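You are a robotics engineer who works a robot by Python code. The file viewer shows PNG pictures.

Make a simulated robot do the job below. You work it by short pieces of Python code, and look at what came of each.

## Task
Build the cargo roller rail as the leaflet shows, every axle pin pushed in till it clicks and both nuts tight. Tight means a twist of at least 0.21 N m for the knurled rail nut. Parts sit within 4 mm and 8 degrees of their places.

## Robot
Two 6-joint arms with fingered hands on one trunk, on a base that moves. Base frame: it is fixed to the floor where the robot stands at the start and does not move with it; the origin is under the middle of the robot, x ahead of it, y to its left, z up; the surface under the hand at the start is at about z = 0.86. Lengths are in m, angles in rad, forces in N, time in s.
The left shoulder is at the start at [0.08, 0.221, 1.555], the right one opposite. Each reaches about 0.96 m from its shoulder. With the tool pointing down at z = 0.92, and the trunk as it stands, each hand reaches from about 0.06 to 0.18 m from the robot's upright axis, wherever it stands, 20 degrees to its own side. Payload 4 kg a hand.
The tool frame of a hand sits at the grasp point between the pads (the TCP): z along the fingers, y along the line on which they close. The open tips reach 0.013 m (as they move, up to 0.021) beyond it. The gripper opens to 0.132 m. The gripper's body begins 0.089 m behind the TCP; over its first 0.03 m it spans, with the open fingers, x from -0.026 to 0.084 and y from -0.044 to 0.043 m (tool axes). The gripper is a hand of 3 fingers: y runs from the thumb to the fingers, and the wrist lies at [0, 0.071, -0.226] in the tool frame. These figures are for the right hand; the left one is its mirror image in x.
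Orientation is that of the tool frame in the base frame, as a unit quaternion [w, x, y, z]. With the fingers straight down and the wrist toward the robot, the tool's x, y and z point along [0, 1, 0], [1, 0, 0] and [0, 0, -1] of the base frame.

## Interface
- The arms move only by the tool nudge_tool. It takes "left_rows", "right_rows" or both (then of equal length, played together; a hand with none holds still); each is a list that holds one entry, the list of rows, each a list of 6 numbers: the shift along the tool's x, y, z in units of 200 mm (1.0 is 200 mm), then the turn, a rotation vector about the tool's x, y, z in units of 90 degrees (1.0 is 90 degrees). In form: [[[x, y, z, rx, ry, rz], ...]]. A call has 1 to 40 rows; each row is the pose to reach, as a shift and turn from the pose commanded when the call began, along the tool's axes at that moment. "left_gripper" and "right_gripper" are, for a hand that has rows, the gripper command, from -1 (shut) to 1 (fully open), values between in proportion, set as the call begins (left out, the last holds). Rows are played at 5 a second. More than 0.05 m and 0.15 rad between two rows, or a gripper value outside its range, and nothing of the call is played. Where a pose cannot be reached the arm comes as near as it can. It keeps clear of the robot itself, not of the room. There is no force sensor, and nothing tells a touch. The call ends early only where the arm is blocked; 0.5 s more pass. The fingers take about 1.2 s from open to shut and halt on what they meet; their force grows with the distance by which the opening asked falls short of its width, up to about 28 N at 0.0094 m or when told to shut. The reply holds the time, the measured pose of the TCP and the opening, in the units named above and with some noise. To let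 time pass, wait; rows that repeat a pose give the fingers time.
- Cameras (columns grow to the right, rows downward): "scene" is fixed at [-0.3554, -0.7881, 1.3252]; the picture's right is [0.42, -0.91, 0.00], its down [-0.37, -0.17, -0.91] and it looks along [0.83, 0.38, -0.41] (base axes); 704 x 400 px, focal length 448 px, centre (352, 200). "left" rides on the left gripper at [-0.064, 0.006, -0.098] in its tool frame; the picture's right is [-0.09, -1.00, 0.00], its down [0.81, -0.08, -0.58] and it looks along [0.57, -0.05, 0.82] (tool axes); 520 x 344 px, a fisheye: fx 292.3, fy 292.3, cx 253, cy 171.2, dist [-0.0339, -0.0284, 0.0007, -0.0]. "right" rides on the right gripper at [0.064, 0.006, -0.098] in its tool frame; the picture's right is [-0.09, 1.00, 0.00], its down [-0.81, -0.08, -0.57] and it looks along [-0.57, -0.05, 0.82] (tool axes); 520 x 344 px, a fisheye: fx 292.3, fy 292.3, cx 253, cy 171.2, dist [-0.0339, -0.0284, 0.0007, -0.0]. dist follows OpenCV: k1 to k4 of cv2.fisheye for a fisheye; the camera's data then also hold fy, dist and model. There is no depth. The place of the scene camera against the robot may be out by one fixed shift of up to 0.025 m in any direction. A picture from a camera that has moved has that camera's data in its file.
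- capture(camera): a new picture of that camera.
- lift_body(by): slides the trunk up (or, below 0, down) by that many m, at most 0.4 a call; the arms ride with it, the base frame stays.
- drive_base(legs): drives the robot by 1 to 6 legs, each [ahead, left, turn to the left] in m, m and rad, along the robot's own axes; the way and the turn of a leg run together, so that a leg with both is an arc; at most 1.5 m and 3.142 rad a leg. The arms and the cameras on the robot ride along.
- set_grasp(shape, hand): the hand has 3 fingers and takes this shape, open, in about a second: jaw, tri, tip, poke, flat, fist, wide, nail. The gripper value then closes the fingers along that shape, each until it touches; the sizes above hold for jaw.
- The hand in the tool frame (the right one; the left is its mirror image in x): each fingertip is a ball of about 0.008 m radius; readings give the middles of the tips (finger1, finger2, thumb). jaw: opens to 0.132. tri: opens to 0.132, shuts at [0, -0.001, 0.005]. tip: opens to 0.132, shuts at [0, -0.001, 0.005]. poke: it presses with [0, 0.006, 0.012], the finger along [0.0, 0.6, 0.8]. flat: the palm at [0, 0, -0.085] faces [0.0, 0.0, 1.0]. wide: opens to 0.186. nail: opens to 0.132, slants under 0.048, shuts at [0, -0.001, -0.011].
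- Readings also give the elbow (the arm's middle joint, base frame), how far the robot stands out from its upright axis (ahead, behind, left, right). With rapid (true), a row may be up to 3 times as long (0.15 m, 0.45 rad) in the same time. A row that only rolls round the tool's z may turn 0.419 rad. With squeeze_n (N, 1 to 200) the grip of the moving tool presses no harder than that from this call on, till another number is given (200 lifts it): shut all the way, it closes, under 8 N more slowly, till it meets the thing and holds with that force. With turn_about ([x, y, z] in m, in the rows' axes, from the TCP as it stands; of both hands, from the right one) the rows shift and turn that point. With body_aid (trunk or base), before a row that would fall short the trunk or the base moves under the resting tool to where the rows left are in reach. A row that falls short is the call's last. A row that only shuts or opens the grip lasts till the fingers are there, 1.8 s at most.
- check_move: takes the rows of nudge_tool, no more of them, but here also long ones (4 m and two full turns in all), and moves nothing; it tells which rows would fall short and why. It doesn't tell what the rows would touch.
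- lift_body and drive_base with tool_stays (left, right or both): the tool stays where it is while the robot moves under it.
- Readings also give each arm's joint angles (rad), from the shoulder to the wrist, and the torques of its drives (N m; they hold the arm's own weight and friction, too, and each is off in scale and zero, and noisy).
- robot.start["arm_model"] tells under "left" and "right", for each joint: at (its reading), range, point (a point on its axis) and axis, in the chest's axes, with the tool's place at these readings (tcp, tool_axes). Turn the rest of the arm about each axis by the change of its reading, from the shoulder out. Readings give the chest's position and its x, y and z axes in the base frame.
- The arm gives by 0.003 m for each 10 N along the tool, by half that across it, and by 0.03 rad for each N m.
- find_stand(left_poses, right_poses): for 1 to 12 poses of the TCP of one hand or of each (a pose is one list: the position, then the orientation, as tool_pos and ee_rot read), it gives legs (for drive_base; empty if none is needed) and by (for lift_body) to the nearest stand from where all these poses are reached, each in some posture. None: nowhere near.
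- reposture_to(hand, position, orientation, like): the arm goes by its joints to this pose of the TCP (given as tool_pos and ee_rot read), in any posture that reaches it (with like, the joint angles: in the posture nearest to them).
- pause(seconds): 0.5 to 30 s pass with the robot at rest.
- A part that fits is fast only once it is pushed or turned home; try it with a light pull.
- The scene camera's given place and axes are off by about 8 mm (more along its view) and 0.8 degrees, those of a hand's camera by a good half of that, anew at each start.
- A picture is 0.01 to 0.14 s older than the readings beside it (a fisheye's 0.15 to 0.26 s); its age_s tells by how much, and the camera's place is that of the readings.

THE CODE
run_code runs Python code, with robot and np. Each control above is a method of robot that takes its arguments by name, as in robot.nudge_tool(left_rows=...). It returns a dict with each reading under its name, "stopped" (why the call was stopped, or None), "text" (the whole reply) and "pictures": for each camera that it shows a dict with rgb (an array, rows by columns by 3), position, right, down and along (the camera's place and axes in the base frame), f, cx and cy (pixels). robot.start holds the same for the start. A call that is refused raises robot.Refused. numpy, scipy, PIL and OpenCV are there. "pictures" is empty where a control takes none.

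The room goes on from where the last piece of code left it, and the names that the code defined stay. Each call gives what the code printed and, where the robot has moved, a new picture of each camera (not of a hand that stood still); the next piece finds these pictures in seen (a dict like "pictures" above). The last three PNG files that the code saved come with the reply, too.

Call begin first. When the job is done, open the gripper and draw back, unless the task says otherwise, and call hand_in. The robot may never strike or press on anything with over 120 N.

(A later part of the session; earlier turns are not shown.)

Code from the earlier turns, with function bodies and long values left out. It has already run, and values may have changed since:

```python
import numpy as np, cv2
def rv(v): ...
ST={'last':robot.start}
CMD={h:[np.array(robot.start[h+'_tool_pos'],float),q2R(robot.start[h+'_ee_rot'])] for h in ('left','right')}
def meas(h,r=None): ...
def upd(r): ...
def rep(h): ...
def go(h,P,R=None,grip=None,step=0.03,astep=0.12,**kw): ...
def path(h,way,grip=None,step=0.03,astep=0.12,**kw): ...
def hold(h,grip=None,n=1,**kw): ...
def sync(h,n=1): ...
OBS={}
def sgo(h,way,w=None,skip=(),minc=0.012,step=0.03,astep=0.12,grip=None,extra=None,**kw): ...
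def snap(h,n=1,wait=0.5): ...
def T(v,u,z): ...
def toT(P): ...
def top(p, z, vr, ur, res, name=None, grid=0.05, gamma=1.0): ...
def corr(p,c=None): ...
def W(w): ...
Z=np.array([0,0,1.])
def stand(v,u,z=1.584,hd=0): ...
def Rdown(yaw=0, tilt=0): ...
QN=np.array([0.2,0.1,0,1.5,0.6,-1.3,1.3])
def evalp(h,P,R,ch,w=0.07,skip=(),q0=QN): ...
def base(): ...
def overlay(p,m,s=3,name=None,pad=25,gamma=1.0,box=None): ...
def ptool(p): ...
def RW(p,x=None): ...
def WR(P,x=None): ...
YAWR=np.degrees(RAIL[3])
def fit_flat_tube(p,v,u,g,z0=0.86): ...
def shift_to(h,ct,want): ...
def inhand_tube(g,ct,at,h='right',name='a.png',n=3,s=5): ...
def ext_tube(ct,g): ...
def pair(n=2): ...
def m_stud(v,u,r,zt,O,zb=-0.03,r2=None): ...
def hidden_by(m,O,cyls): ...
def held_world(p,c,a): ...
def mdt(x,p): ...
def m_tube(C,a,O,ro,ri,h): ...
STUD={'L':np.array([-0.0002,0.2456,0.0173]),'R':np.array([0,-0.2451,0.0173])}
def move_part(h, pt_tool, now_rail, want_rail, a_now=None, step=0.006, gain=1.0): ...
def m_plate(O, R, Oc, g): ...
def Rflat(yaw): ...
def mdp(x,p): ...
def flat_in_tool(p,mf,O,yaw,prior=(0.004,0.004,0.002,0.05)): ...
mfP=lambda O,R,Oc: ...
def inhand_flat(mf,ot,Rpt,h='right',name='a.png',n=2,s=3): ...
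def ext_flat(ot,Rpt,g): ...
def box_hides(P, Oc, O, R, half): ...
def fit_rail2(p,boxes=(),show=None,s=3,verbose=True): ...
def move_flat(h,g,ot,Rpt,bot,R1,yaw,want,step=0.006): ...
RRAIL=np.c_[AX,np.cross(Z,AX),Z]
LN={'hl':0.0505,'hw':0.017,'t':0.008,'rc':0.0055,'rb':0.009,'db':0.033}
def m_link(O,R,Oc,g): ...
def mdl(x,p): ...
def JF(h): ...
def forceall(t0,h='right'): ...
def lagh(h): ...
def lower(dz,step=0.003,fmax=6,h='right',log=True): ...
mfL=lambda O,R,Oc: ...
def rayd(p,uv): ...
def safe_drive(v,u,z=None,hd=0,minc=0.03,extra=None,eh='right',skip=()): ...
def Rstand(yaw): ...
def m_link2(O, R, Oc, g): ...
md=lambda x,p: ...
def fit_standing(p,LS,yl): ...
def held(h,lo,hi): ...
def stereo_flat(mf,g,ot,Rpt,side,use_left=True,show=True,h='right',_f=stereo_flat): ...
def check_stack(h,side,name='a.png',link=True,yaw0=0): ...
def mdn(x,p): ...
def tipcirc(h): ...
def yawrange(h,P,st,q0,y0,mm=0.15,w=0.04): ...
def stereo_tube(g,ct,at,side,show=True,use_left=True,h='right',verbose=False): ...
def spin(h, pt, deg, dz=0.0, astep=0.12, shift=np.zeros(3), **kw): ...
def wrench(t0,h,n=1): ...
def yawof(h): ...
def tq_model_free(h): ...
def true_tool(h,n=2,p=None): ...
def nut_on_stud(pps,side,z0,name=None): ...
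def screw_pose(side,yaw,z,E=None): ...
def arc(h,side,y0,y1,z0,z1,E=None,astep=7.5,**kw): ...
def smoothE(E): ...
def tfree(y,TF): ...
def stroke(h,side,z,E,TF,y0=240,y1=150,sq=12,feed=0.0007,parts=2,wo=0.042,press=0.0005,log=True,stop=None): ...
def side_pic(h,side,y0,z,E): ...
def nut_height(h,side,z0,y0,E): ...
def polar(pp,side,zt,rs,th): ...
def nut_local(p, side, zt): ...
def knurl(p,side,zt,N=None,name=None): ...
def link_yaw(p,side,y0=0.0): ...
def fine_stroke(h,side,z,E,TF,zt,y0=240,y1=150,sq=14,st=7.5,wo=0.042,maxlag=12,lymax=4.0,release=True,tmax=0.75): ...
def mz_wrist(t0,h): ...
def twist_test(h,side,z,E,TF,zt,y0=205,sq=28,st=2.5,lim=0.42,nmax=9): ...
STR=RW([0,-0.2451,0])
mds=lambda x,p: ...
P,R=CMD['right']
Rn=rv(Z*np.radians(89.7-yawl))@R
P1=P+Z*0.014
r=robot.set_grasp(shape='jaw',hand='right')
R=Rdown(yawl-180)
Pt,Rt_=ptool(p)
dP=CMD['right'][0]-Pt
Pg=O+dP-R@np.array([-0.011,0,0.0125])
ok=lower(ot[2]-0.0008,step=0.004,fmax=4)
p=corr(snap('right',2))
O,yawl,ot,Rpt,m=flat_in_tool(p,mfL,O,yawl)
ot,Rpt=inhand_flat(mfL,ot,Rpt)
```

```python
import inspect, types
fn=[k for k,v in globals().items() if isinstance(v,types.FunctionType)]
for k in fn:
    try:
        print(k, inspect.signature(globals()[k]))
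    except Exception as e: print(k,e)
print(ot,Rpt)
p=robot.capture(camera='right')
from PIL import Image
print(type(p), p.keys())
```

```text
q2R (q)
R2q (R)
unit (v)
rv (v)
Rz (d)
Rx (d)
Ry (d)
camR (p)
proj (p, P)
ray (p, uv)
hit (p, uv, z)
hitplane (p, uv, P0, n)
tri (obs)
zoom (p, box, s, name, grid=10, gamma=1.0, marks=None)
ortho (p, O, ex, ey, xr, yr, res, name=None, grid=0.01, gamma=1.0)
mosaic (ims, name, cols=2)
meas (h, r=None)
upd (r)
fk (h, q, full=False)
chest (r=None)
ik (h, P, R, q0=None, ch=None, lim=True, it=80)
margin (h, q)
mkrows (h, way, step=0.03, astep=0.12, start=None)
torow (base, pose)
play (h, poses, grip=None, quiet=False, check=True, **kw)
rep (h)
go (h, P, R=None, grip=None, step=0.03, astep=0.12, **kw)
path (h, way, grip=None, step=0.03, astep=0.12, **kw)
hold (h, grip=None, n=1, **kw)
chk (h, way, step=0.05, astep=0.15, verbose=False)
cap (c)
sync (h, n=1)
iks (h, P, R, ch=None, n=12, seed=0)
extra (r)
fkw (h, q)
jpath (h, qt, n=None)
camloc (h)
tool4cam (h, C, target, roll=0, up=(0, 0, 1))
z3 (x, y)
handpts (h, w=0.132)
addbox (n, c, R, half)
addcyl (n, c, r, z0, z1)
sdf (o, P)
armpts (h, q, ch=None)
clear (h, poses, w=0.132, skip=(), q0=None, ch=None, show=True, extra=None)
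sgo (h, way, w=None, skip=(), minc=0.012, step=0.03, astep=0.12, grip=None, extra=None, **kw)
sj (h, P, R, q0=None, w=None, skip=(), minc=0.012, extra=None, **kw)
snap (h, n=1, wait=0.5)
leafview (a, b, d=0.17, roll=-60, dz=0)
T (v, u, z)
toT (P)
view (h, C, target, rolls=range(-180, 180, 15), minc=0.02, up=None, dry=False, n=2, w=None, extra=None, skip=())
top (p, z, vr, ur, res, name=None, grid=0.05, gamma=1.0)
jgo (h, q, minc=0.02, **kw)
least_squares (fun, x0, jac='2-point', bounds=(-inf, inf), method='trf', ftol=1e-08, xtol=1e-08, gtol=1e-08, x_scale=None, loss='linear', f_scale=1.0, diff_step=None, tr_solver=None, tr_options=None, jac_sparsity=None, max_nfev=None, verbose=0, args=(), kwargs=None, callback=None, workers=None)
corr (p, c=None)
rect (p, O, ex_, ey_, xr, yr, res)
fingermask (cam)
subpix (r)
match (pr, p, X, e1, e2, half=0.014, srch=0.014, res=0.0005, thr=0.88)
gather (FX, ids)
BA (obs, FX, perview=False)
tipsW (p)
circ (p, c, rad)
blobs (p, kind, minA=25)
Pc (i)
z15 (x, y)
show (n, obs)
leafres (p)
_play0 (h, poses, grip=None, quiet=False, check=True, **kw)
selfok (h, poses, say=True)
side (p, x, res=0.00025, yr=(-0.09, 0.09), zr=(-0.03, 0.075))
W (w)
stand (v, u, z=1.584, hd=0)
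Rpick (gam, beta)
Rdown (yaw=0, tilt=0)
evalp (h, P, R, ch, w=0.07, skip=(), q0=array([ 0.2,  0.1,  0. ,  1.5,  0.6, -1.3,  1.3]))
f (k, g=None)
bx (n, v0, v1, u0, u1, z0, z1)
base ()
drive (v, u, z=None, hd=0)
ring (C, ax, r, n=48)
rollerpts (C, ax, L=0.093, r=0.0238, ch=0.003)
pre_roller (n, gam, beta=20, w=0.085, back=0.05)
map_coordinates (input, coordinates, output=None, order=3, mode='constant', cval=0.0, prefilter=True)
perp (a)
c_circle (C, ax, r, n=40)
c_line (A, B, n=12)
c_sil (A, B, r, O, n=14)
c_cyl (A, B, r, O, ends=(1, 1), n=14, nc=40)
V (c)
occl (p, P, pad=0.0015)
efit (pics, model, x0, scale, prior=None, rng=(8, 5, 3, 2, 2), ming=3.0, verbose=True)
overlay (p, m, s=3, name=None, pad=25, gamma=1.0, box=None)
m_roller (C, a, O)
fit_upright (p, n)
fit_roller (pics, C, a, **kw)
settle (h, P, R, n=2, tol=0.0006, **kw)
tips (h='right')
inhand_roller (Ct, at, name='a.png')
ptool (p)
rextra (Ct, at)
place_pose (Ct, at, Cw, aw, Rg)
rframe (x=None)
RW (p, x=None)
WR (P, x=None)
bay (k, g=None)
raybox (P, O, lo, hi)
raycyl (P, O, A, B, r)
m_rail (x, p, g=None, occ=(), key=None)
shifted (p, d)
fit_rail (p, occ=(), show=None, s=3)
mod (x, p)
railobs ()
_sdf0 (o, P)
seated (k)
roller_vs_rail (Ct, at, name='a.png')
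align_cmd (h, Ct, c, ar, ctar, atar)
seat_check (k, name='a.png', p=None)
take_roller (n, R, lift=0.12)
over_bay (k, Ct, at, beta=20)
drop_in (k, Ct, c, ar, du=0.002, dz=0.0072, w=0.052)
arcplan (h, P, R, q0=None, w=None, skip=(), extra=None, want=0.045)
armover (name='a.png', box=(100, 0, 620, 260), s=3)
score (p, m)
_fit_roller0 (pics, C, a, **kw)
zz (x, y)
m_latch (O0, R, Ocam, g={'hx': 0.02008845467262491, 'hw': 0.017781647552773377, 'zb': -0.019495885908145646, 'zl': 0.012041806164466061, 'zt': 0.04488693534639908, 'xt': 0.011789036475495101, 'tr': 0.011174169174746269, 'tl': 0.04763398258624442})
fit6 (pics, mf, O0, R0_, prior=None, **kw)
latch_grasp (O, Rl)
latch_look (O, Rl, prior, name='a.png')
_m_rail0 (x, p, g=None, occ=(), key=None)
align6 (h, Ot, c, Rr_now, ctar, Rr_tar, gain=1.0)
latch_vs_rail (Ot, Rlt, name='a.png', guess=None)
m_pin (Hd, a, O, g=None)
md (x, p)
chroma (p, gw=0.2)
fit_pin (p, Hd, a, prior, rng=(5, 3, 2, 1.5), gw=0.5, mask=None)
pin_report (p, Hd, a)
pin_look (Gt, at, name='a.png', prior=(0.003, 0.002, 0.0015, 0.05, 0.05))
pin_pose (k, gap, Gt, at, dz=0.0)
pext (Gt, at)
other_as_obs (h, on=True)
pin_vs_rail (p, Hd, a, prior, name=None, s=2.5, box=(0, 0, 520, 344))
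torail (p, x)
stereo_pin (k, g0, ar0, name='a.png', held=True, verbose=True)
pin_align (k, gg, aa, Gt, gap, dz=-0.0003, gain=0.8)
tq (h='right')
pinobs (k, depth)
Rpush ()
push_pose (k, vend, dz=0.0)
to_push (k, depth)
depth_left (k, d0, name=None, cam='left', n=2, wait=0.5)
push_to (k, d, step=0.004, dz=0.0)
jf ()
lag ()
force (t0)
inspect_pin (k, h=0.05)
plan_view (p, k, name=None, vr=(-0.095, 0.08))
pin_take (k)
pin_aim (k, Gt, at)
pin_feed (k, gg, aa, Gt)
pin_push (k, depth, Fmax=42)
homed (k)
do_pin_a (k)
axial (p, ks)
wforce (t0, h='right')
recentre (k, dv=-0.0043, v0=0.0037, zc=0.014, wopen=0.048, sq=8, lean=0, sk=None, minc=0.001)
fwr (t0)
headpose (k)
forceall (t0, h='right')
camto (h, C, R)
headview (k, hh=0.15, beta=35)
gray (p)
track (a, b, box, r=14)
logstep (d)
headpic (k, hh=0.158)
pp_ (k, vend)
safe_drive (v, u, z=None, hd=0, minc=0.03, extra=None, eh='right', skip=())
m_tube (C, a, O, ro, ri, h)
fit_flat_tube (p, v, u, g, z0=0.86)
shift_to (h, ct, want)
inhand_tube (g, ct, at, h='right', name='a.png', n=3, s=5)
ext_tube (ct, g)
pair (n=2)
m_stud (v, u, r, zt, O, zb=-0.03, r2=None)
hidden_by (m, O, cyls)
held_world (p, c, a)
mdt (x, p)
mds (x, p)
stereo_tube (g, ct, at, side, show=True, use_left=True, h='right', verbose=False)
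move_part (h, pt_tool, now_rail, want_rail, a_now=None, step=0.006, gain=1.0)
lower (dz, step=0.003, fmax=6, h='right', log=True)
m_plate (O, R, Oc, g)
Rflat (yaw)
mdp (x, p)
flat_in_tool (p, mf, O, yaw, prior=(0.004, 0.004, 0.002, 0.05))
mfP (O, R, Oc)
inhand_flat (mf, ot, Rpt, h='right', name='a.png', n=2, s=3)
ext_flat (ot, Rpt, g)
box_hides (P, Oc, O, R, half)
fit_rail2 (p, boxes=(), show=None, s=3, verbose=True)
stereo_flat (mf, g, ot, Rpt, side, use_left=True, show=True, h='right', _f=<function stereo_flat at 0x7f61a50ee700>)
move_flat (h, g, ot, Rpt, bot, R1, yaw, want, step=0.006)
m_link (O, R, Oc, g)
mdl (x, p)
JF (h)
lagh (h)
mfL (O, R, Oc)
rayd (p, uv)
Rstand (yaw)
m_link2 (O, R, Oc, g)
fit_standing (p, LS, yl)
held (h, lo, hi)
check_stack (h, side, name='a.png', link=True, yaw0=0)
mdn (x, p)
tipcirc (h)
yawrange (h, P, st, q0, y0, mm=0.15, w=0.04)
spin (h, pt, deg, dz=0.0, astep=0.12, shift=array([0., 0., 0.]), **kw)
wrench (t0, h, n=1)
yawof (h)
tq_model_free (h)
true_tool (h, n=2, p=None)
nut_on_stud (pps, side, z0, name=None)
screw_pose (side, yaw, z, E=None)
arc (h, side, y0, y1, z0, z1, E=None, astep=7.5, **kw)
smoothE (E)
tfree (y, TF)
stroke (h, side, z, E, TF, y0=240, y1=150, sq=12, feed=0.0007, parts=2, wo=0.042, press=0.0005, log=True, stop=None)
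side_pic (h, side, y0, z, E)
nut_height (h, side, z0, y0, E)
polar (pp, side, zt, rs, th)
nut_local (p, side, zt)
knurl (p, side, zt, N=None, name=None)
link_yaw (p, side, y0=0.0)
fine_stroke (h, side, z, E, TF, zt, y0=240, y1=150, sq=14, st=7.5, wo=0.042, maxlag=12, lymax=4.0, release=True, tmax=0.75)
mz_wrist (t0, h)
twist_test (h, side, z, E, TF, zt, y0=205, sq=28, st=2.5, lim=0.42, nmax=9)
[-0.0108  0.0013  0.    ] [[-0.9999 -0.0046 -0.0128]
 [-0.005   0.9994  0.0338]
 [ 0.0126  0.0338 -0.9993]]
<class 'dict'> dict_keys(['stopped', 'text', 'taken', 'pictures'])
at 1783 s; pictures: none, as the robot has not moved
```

```python
import dis
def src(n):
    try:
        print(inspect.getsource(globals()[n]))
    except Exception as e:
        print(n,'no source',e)
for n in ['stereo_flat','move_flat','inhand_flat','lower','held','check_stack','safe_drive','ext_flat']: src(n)
print(meas('right'), base(), LN, STR, STUD, YAWR)
```

```text
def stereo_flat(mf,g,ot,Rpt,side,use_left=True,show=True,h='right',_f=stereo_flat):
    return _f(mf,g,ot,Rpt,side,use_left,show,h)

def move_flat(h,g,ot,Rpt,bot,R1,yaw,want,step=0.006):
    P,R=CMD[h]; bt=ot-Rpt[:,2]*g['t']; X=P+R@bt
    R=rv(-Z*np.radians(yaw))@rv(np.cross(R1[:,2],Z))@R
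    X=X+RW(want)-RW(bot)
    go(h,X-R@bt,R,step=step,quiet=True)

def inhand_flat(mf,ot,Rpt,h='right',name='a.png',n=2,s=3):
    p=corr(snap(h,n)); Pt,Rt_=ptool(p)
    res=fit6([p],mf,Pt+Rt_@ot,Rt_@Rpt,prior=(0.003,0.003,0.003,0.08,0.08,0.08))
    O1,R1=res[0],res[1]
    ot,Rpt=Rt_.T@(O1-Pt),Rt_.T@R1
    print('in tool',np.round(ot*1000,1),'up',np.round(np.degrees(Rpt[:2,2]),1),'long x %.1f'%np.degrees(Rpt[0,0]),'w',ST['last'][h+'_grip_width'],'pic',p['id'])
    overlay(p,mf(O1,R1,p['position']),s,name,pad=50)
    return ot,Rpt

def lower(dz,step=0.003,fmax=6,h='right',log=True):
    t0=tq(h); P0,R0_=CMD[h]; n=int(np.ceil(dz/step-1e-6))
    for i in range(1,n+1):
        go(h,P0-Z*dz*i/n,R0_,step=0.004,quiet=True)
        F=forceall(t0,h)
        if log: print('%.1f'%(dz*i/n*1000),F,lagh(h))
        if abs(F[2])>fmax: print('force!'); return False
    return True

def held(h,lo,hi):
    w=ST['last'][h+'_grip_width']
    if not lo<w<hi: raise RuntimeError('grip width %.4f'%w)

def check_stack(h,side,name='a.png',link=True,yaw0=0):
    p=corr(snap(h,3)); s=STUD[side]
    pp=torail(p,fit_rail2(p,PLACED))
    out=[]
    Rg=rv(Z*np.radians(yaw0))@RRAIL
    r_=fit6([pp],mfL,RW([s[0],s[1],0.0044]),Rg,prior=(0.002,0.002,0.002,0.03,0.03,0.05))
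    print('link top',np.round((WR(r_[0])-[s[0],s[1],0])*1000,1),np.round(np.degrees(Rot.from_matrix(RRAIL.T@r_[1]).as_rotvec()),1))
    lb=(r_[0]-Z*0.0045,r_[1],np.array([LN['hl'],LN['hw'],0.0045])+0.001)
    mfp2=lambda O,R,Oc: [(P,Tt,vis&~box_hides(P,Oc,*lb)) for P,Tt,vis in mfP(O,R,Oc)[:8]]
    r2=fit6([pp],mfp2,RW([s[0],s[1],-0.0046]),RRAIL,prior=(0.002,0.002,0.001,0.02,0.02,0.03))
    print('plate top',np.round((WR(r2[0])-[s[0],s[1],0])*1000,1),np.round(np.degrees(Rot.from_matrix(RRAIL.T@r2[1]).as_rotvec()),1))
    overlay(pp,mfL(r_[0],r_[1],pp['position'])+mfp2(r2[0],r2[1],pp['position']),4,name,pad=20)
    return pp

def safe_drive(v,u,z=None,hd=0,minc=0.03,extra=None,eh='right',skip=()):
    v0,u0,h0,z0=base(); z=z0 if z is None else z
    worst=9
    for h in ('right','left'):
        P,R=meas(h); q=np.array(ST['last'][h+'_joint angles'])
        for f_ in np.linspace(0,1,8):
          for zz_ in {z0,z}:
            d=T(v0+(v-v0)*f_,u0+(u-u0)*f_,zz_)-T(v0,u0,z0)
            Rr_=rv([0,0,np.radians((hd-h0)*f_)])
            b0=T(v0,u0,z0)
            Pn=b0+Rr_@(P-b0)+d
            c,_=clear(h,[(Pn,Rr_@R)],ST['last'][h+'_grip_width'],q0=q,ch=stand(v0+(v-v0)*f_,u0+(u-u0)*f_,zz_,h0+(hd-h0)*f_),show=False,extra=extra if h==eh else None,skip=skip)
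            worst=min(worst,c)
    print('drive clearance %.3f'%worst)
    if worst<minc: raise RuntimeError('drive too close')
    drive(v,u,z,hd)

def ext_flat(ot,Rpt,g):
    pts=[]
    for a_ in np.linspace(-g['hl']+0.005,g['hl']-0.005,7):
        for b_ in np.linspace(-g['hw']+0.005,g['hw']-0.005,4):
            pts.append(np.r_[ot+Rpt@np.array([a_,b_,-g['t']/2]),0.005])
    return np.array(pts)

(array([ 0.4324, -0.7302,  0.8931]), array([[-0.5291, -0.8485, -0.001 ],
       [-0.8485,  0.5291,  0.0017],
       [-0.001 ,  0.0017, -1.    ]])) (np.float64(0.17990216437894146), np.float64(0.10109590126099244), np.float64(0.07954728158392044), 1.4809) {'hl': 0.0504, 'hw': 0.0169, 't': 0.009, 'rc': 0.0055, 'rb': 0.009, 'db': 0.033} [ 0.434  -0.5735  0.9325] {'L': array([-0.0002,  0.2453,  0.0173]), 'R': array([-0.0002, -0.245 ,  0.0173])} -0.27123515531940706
at 1783 s; pictures: none, as the robot has not moved
```

```python
h='right'
EX=ext_flat(ot,Rpt,LN)
P,R=CMD[h]
print(toT(P), yawof(h))
sgo(h,[(np.r_[P[:2],1.01],R)],w=0.031,extra=EX,step=0.012,minc=0.0)
held('right',0.026,0.036)
ot,Rpt=inhand_flat(mfL,ot,Rpt)
print(np.round(ST['last']['right_joint angles'],2))
```

```text
[ 0.6895 -0.4954  0.8927] 261.72633828230323
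clear right [('plateR', (0.016, 0, 18)), ('table', (0.031, 0, 18)), ('bwl', (0.048, 0, 62)), ('floor', (0.049, 0, 62))] n 10 ikerr 0.0000 margin 0.48 q [ 0.79  0.4   1.53  0.41 -1.36  2.53]
right t1786 P [ 0.4319 -0.7307  1.0108] err mm [1.  0.8 0.8] deg [-0.1  0.1  0.1] w 0.0304 q [ 0.8   0.39  1.55  0.41 -1.37  2.52]
efit n 127 inl 0.87 mad 0.24
in tool [-10.7   1.2  -0.1] up [-0.6  1.5] long x -57.3 w 0.0304 pic 421
[ 0.8   0.39  0.    1.55  0.41 -1.37  2.52]
at 1786 s; pictures: scene, right, a.png
```

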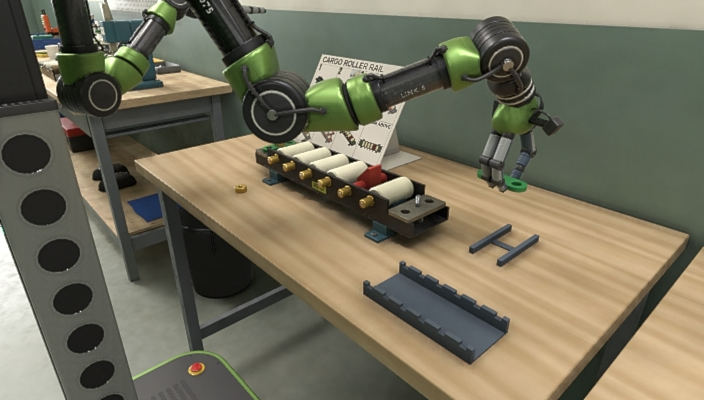

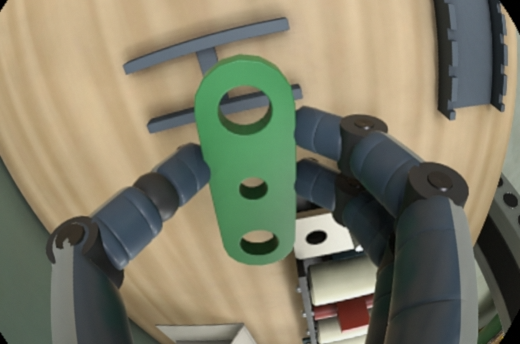

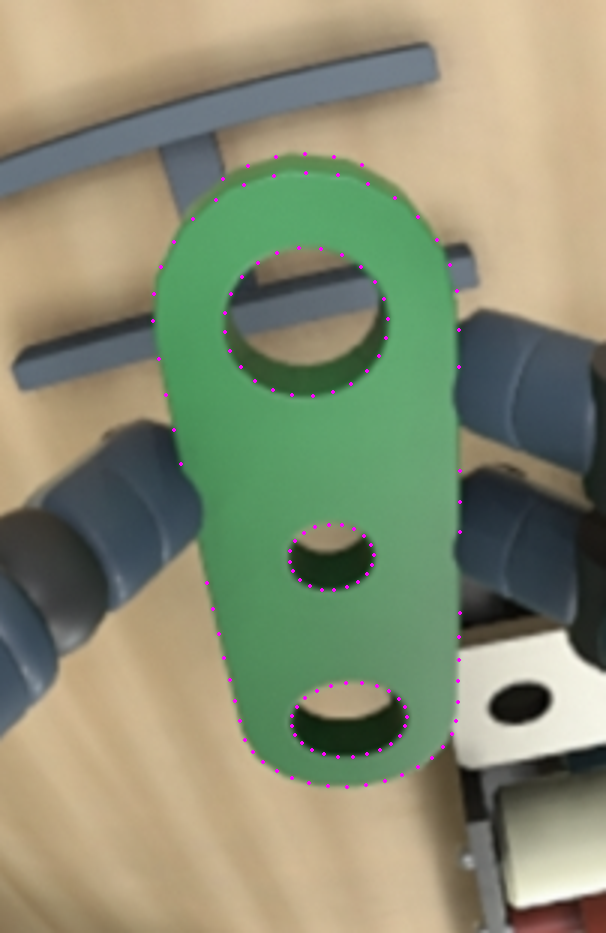

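```python
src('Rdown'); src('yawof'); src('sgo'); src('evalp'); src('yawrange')
for st in [(0.18,0.101,1.48),(0.0,-0.19,1.5),(0.05,-0.15,1.5)]:
    ch=stand(*st)
    for yaw in [-98,-70,-40,0]:
        Pq=T(st[0]+0.51,st[1]-0.5+0.0,1.01) if False else None
print(toT(STR))
for st in [(0.0,-0.19,1.5),(0.04,-0.15,1.5),(0.04,-0.1,1.5)]:
    print(st, evalp('right',STR+Z*0.03+RRAIL[:,0]*0.011,Rdown(YAWR),stand(*st),w=0.04,q0=QN))
ch=stand(0.18,0.101,1.48)
for yaw in [-98,-70,-50,-30,0]:
    print(yaw, evalp('right',CMD[h][0],Rdown(yaw),ch,w=0.04,q0=np.array(ST['last']['right_joint angles'])))
```

```text
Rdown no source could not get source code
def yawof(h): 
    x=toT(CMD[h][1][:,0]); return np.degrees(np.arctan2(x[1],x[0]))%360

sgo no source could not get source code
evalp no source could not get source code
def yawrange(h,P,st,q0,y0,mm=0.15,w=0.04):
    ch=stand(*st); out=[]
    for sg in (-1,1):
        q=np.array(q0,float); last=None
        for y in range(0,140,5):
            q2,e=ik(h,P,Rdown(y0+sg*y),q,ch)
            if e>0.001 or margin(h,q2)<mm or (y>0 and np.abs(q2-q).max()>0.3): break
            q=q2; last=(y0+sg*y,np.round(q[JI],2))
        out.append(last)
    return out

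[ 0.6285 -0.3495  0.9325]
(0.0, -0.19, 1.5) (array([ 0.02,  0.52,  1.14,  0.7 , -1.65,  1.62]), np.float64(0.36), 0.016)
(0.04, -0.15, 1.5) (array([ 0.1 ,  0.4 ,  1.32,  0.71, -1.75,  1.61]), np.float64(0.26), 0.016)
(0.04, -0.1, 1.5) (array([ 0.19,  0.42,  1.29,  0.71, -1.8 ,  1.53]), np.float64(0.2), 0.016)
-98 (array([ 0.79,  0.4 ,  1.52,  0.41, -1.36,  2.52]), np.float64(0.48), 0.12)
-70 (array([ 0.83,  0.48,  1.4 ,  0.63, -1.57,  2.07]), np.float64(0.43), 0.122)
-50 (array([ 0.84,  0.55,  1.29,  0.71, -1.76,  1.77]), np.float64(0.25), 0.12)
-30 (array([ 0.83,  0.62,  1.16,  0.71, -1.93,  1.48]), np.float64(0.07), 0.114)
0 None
at 1786 s; pictures: none, as the robot has not moved
```

```python
P,R=CMD[h]
sgo(h,[(P,Rdown(-60))],w=0.031,extra=EX,astep=0.07)
held('right',0.026,0.036)
safe_drive(0.0,-0.19,1.5,extra=EX)
held('right',0.026,0.036)
print(base(),toT(meas(h)[0]),toT(CMD[h][0]))
```

```text
clear right [('plR', (0.093, 0, 62)), ('bwl', (0.095, 0, 62)), ('studR', (0.104, 4, 62)), ('floor', (0.117, 0, 62))] n 10 ikerr 0.0000 margin 0.34 q [ 0.84  0.51  1.36  0.68 -1.67  1.92]
right t1789 P [ 0.4321 -0.7304  1.0107] err mm [1.2 1.1 0.7] deg [0.2 0.2 0.1] w 0.0305 q [ 0.84  0.5   1.38  0.68 -1.68  1.92]
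drive clearance 0.095
base [-0.005 -0.186 -0.035  1.499] R [ 0.5102 -0.7873  1.0303] L [0.559  0.1885 1.2939]
(np.float64(-0.005471085792540421), np.float64(-0.1855905095101866), np.float64(-0.03504427744224614), 1.4992) [ 0.5102 -0.7873  1.0303] [ 0.5102 -0.7873  1.0303]
at 1793 s; pictures: scene, right, left
```

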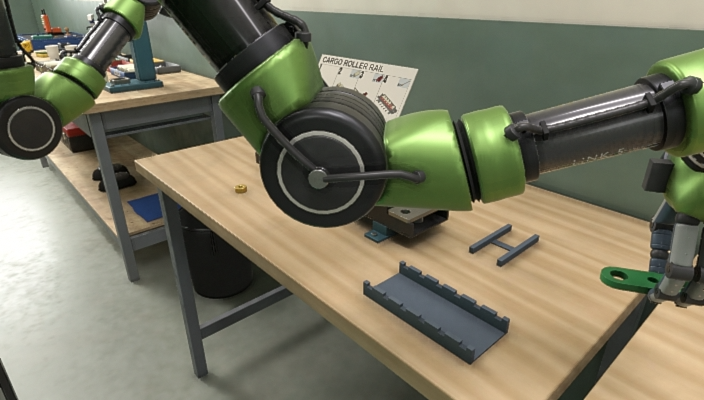

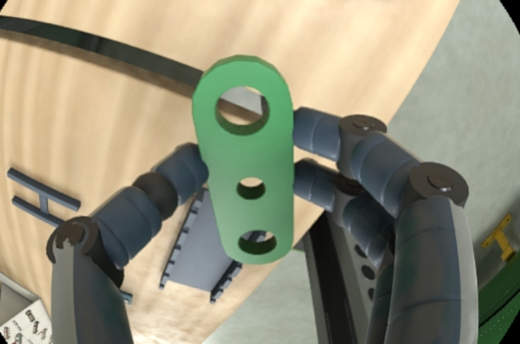

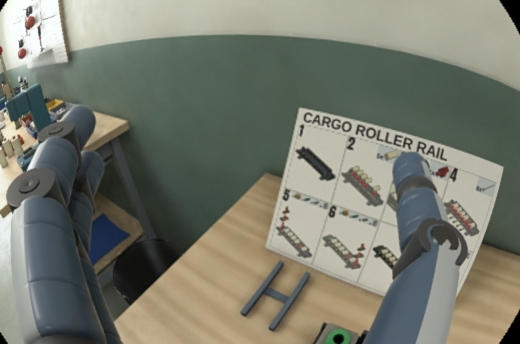

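```python
R=Rdown(YAWR)
Pt=RW(STUD['R'])+Z*0.045-R@ot
sgo(h,[(T(0.58,-0.55,1.02),Rdown(-30)),(np.r_[Pt[:2],1.01],R),(Pt,R)],w=0.031,extra=EX,step=0.02,astep=0.07)
held('right',0.026,0.036)
ot,Rpt=inhand_flat(mfL,ot,Rpt,name='b.png')
o=stereo_flat(mfL,LN,ot,Rpt,'R',use_left=False)
print(o)
```

```text
clear right [('studR', (0.033, 24, 49)), ('fw', (0.041, 24, 59)), ('bw', (0.042, 24, 35)), ('R5', (0.044, 24, 18))] n 25 ikerr 0.0000 margin 0.24 q [ 0.01  0.51  1.25  0.71 -1.72  1.69]
right t1798 P [ 0.4435 -0.5727  0.996 ] err mm [-0.6  3.9  1.3] deg [ 0.1 -0.1  0.2] w 0.0305 q [ 0.01  0.5   1.28  0.71 -1.74  1.7 ]
efit n 127 inl 0.98 mad 0.24
in tool [-10.8   0.2   0.3] up [-1.2  0.2] long x -57.3 w 0.0305 pic 422
efit n 68 inl 0.96 mad 0.28
rail seen - model [-0.9  0.4 -0.6  0. ]
1 cam: bottom-stud [ 0.6  3.6 37.7] tilt [-1.1 -0.3] yaw -0.1
(array([ 0.0004, -0.2414,  0.055 ]), array([[-0.9125, -0.4087, -0.0195],
       [ 0.4087, -0.9127,  0.0035],
       [-0.0192, -0.0048,  0.9998]]), np.float64(-0.05787202535043304), array([-0.0108,  0.0002,  0.0003]), array([[-0.9998, -0.0038, -0.0201],
       [-0.0038,  1.    ,  0.0018],
       [ 0.0201,  0.0019, -0.9998]]))
at 1799 s; pictures: scene, right, b.png, a.png
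```

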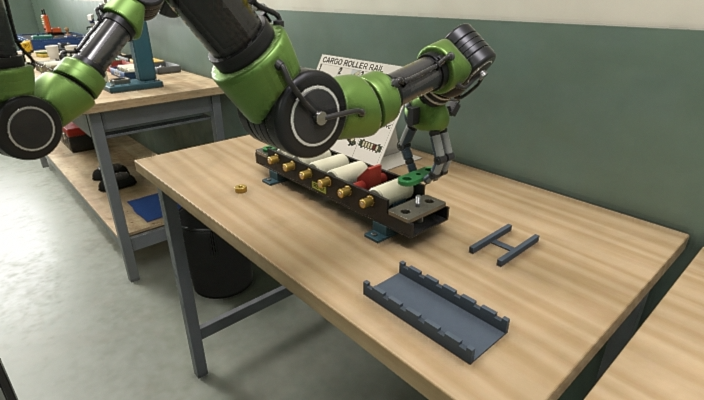

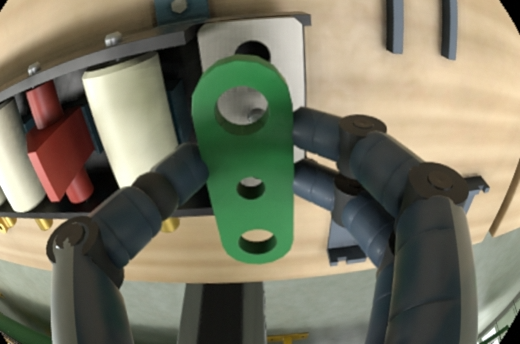

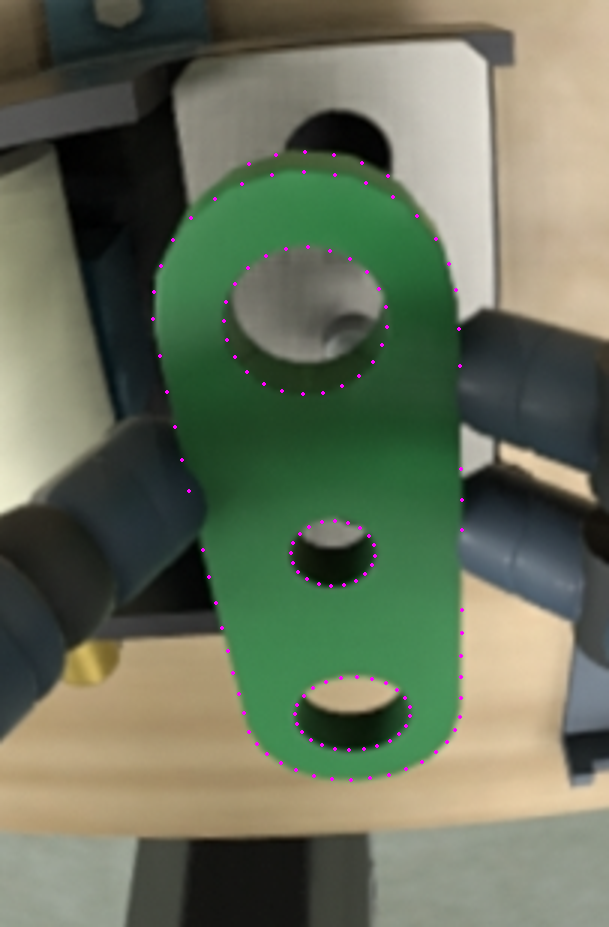

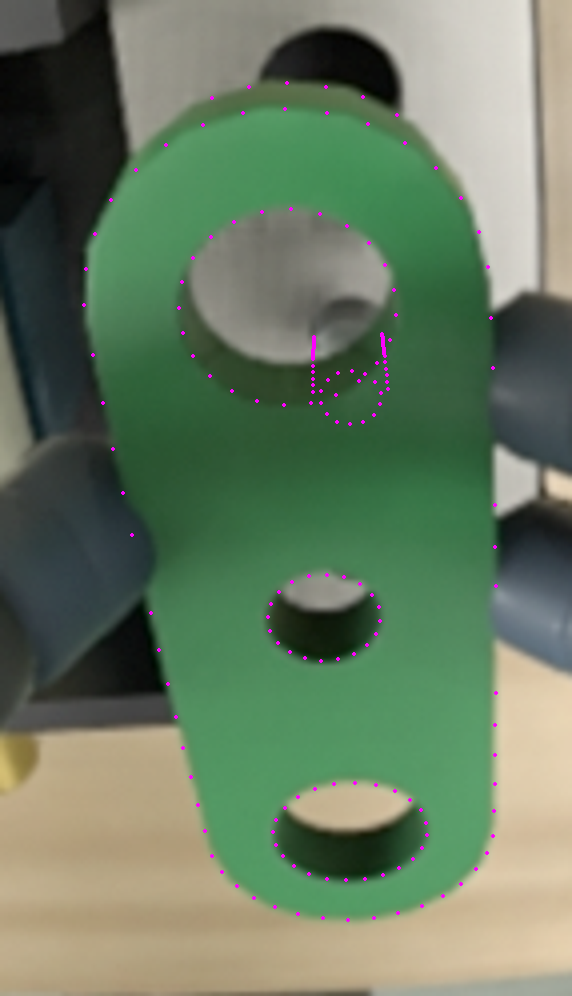

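```python
hold(h,n=2); rep(h)
bot,R1,yaw,ot,Rpt=stereo_flat(mfL,LN,ot,Rpt,'R',use_left=False,show=False)
move_flat(h,LN,ot,Rpt,bot,R1,yaw,STUD['R']+[0,0,0.010])
bot,R1,yaw,ot,Rpt=stereo_flat(mfL,LN,ot,Rpt,'R',use_left=False,show=False)
move_flat(h,LN,ot,Rpt,bot,R1,yaw,STUD['R']+[0,0,0.003])
bot,R1,yaw,ot,Rpt=stereo_flat(mfL,LN,ot,Rpt,'R',use_left=False)
rep(h)
```

```text
right t1800 P [ 0.4436 -0.5727  0.9959] err mm [-0.5  3.9  1.2] deg [ 0.1 -0.1  0.2] w 0.0305 q [ 0.01  0.5   1.28  0.71 -1.74  1.7 ]
right t1800 P [ 0.4436 -0.5727  0.9959] err mm [-0.5  3.9  1.2] deg [ 0.1 -0.1  0.2] w 0.0305 q [ 0.01  0.5   1.28  0.71 -1.74  1.7 ]
efit n 68 inl 0.94 mad 0.29
rail seen - model [-0.9  0.4 -0.6  0.2]
1 cam: bottom-stud [ 0.6  3.6 37.7] tilt [-1.1 -0.3] yaw -0.1
efit n 47 inl 0.91 mad 0.29
rail seen - model [-1.   0.6 -1.  -0.6]
1 cam: bottom-stud [-0.2 -0.3  9.4] tilt [-0.  -0.1] yaw -0.0
efit n 48 inl 0.94 mad 0.22
rail seen - model [-0.9  0.  -0.9  0.1]
1 cam: bottom-stud [-0.   0.6  2.8] tilt [0. 0.] yaw -0.1
right t1804 P [ 0.4426 -0.5754  0.9591] err mm [-0.   4.  -1.2] deg [ 0.1 -0.2  0.1] w 0.0305 q [ 0.01  0.51  1.17  0.7  -1.67  1.64]
at 1804 s; pictures: scene, right, a.png
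```

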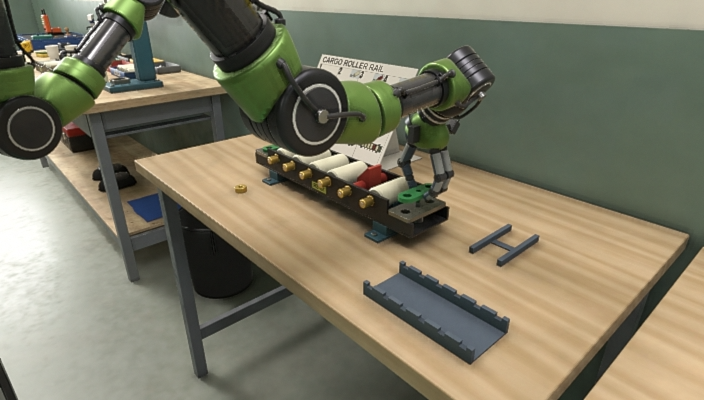

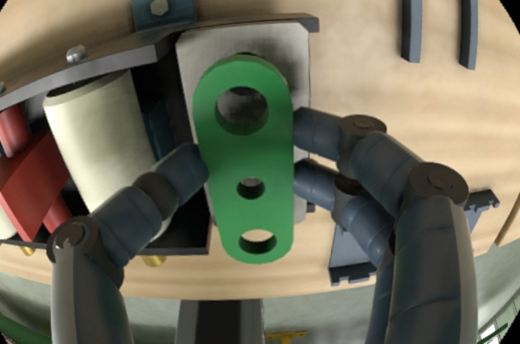

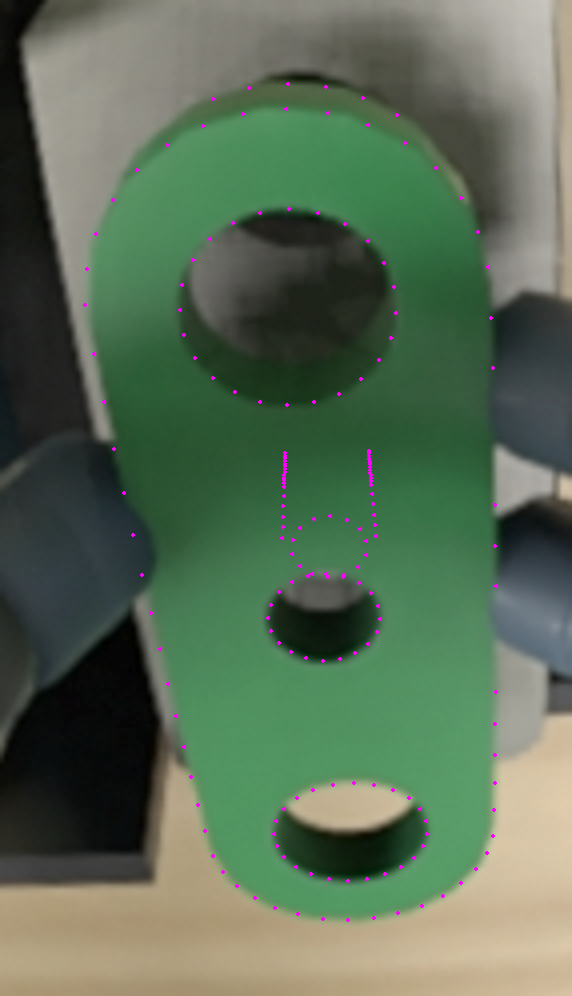

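```python
sync(h,2)
P,R=CMD[h]
go(h,P-RRAIL[:,1]*0.0003,R,quiet=True)
ok=lower(0.011,step=.002,fmax=4)
if ok:
    bot,R1,yaw,ot,Rpt=stereo_flat(mfL,LN,ot,Rpt,'R',use_left=False)
    print(np.round(ot*1000,1))
```

```text
1.8 [-0.1 -0.4  1.3] [ 0.5  1.8 -1.7]
3.7 [ 0.1 -0.9 -0.1] [ 1.   1.  -2.6]
5.5 [-0.7 -0.5 -1.8] [-0.3  0.7 -3.1]
7.3 [-1.  -0.6  0.6] [-0.6  2.  -1.7]
9.2 [-2.5 -1.4 -0.8] [ 0.4  0.8 -2.5]
11.0 [-2.3 -0.4  0.2] [-0.   1.2 -1.6]
efit n 44 inl 0.98 mad 0.24
rail seen - model [-0.6  1.1 -1.3 -0. ]
1 cam: bottom-stud [-0.4 -0.1 -8.2] tilt [0.  0.2] yaw -0.2
[-10.7   0.1   0.4]
at 1809 s; pictures: scene, right, a.png
```

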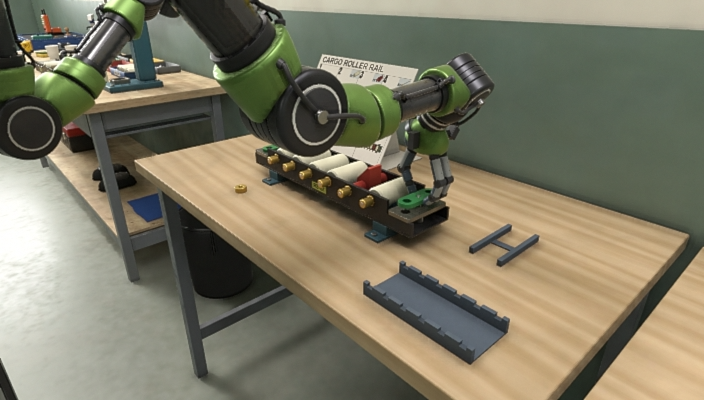

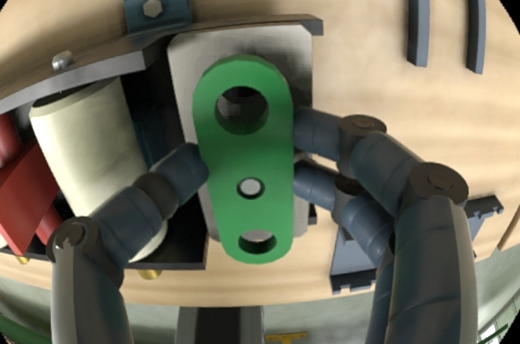

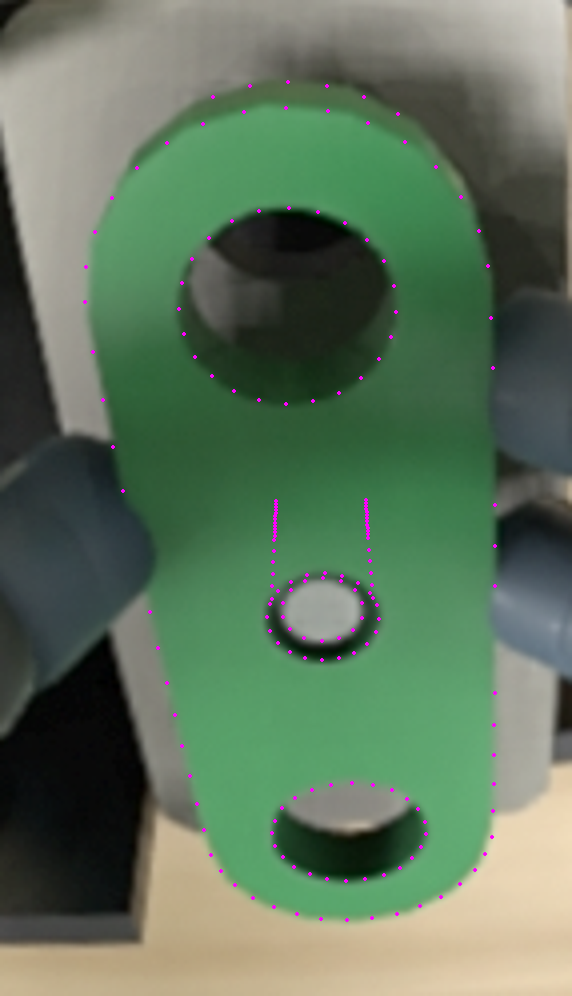

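```python
ok=lower(0.007,step=.0035,fmax=4)
if ok: ok=lower(0.004,step=.001,fmax=3.5)
bot,R1,yaw,ot,Rpt=stereo_flat(mfL,LN,ot,Rpt,'R',use_left=False)
print(np.round(ot*1000,1), np.round(WR(meas(h)[0])*1000,1))
```

```text
3.5 [-0.7 -0.8 -2.2] [-0.4  0.8 -1.5]
7.0 [ 0.1 -0.6 -3.4] [-0.5  1.1 -2.2]
1.0 [-0.3 -0.2 -0.1] [-0.5  1.1 -3. ]
2.0 [ 0.2  0.7 -1.3] [-0.   1.  -3.1]
3.0 [-0.4  0.2 -0.6] [-0.   1.  -4.1]
4.0 [ 0.5 -0.1 -3.5] [-0.1  1.1 -5. ]
efit n 50 inl 0.90 mad 0.24
rail seen - model [-0.9 -0.4 -1.3 -0.1]
1 cam: bottom-stud [ -0.   -0.2 -16. ] tilt [-0.1 -0.1] yaw -0.2
[-10.6   0.2   0.2] [   8.7 -244.7    9.5]
at 1812 s; pictures: scene, right, a.png
```

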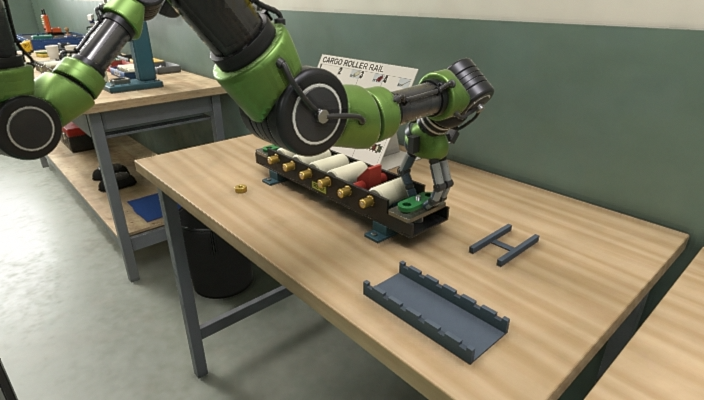

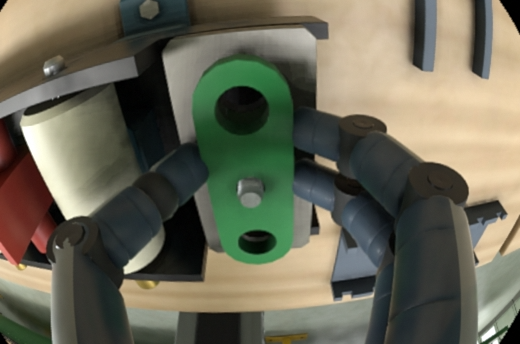

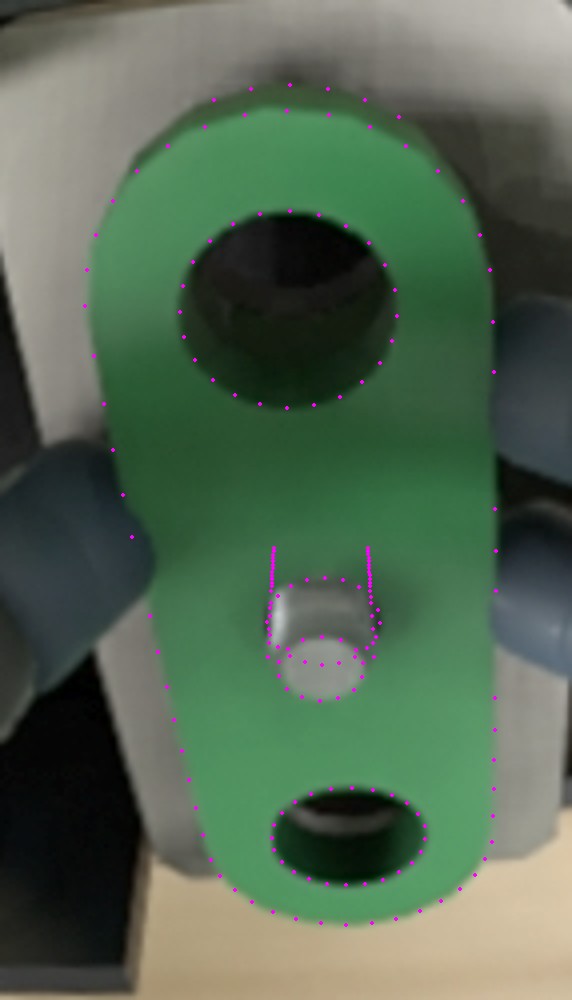

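```python
P,R=CMD[h]
go(h,P+Z*0.0022,R,quiet=True); print(lagh(h))
hold(h,grip=-1,n=3,squeeze_n=3)
hold(h,grip=W(0.040),n=3)
P,R=CMD[h]
go(h,P+Z*0.03,R,step=0.008)
hold(h,grip=W(0.075),n=2)
go(h,P+Z*0.05+RRAIL[:,0]*0.01,R,step=0.02)
pp=check_stack('right','R')
```

```text
[-0.   1.  -2.8]
right t1813 P [ 0.4421 -0.5767  0.9426] err mm [-0.4 -1.   3.3] deg [ 0.1 -0.  -0.1] w 0.0296 q [ 0.02  0.51  1.12  0.7  -1.63  1.6 ]
right t1815 P [ 0.4419 -0.5761  0.942 ] err mm [-0.6 -0.4  2.7] deg [-0.1  0.1 -0.1] w 0.0411 q [ 0.01  0.51  1.12  0.69 -1.63  1.6 ]
right t1816 P [ 0.4417 -0.5754  0.9717] err mm [-0.8  0.3  2.4] deg [-0. -0.  0.] w 0.0405 q [ 0.02  0.5   1.21  0.7  -1.7   1.66]
right t1817 P [ 0.4417 -0.5753  0.9718] err mm [-0.8  0.4  2.5] deg [-0. -0.  0.] w 0.0743 q [ 0.02  0.5   1.21  0.7  -1.7   1.66]
right t1818 P [ 0.4501 -0.5797  0.9909] err mm [-1.5  0.1  1.6] deg [-0. -0.  0.] w 0.0742 q [ 0.01  0.54  1.21  0.7  -1.72  1.68]
efit n 88 inl 0.90 mad 0.30
rail seen - model [-1.2  0.3 -0.3  0.1]
efit n 133 inl 0.90 mad 0.24
link top [ 0.4 -0.1  5.2] [-0.1 -0.1 -0.4]
efit n 61 inl 0.87 mad 0.21
plate top [-0.4  0.1 -4.4] [ 0.1 -0.  -0.5]
at 1819 s; pictures: scene, right, a.png
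```

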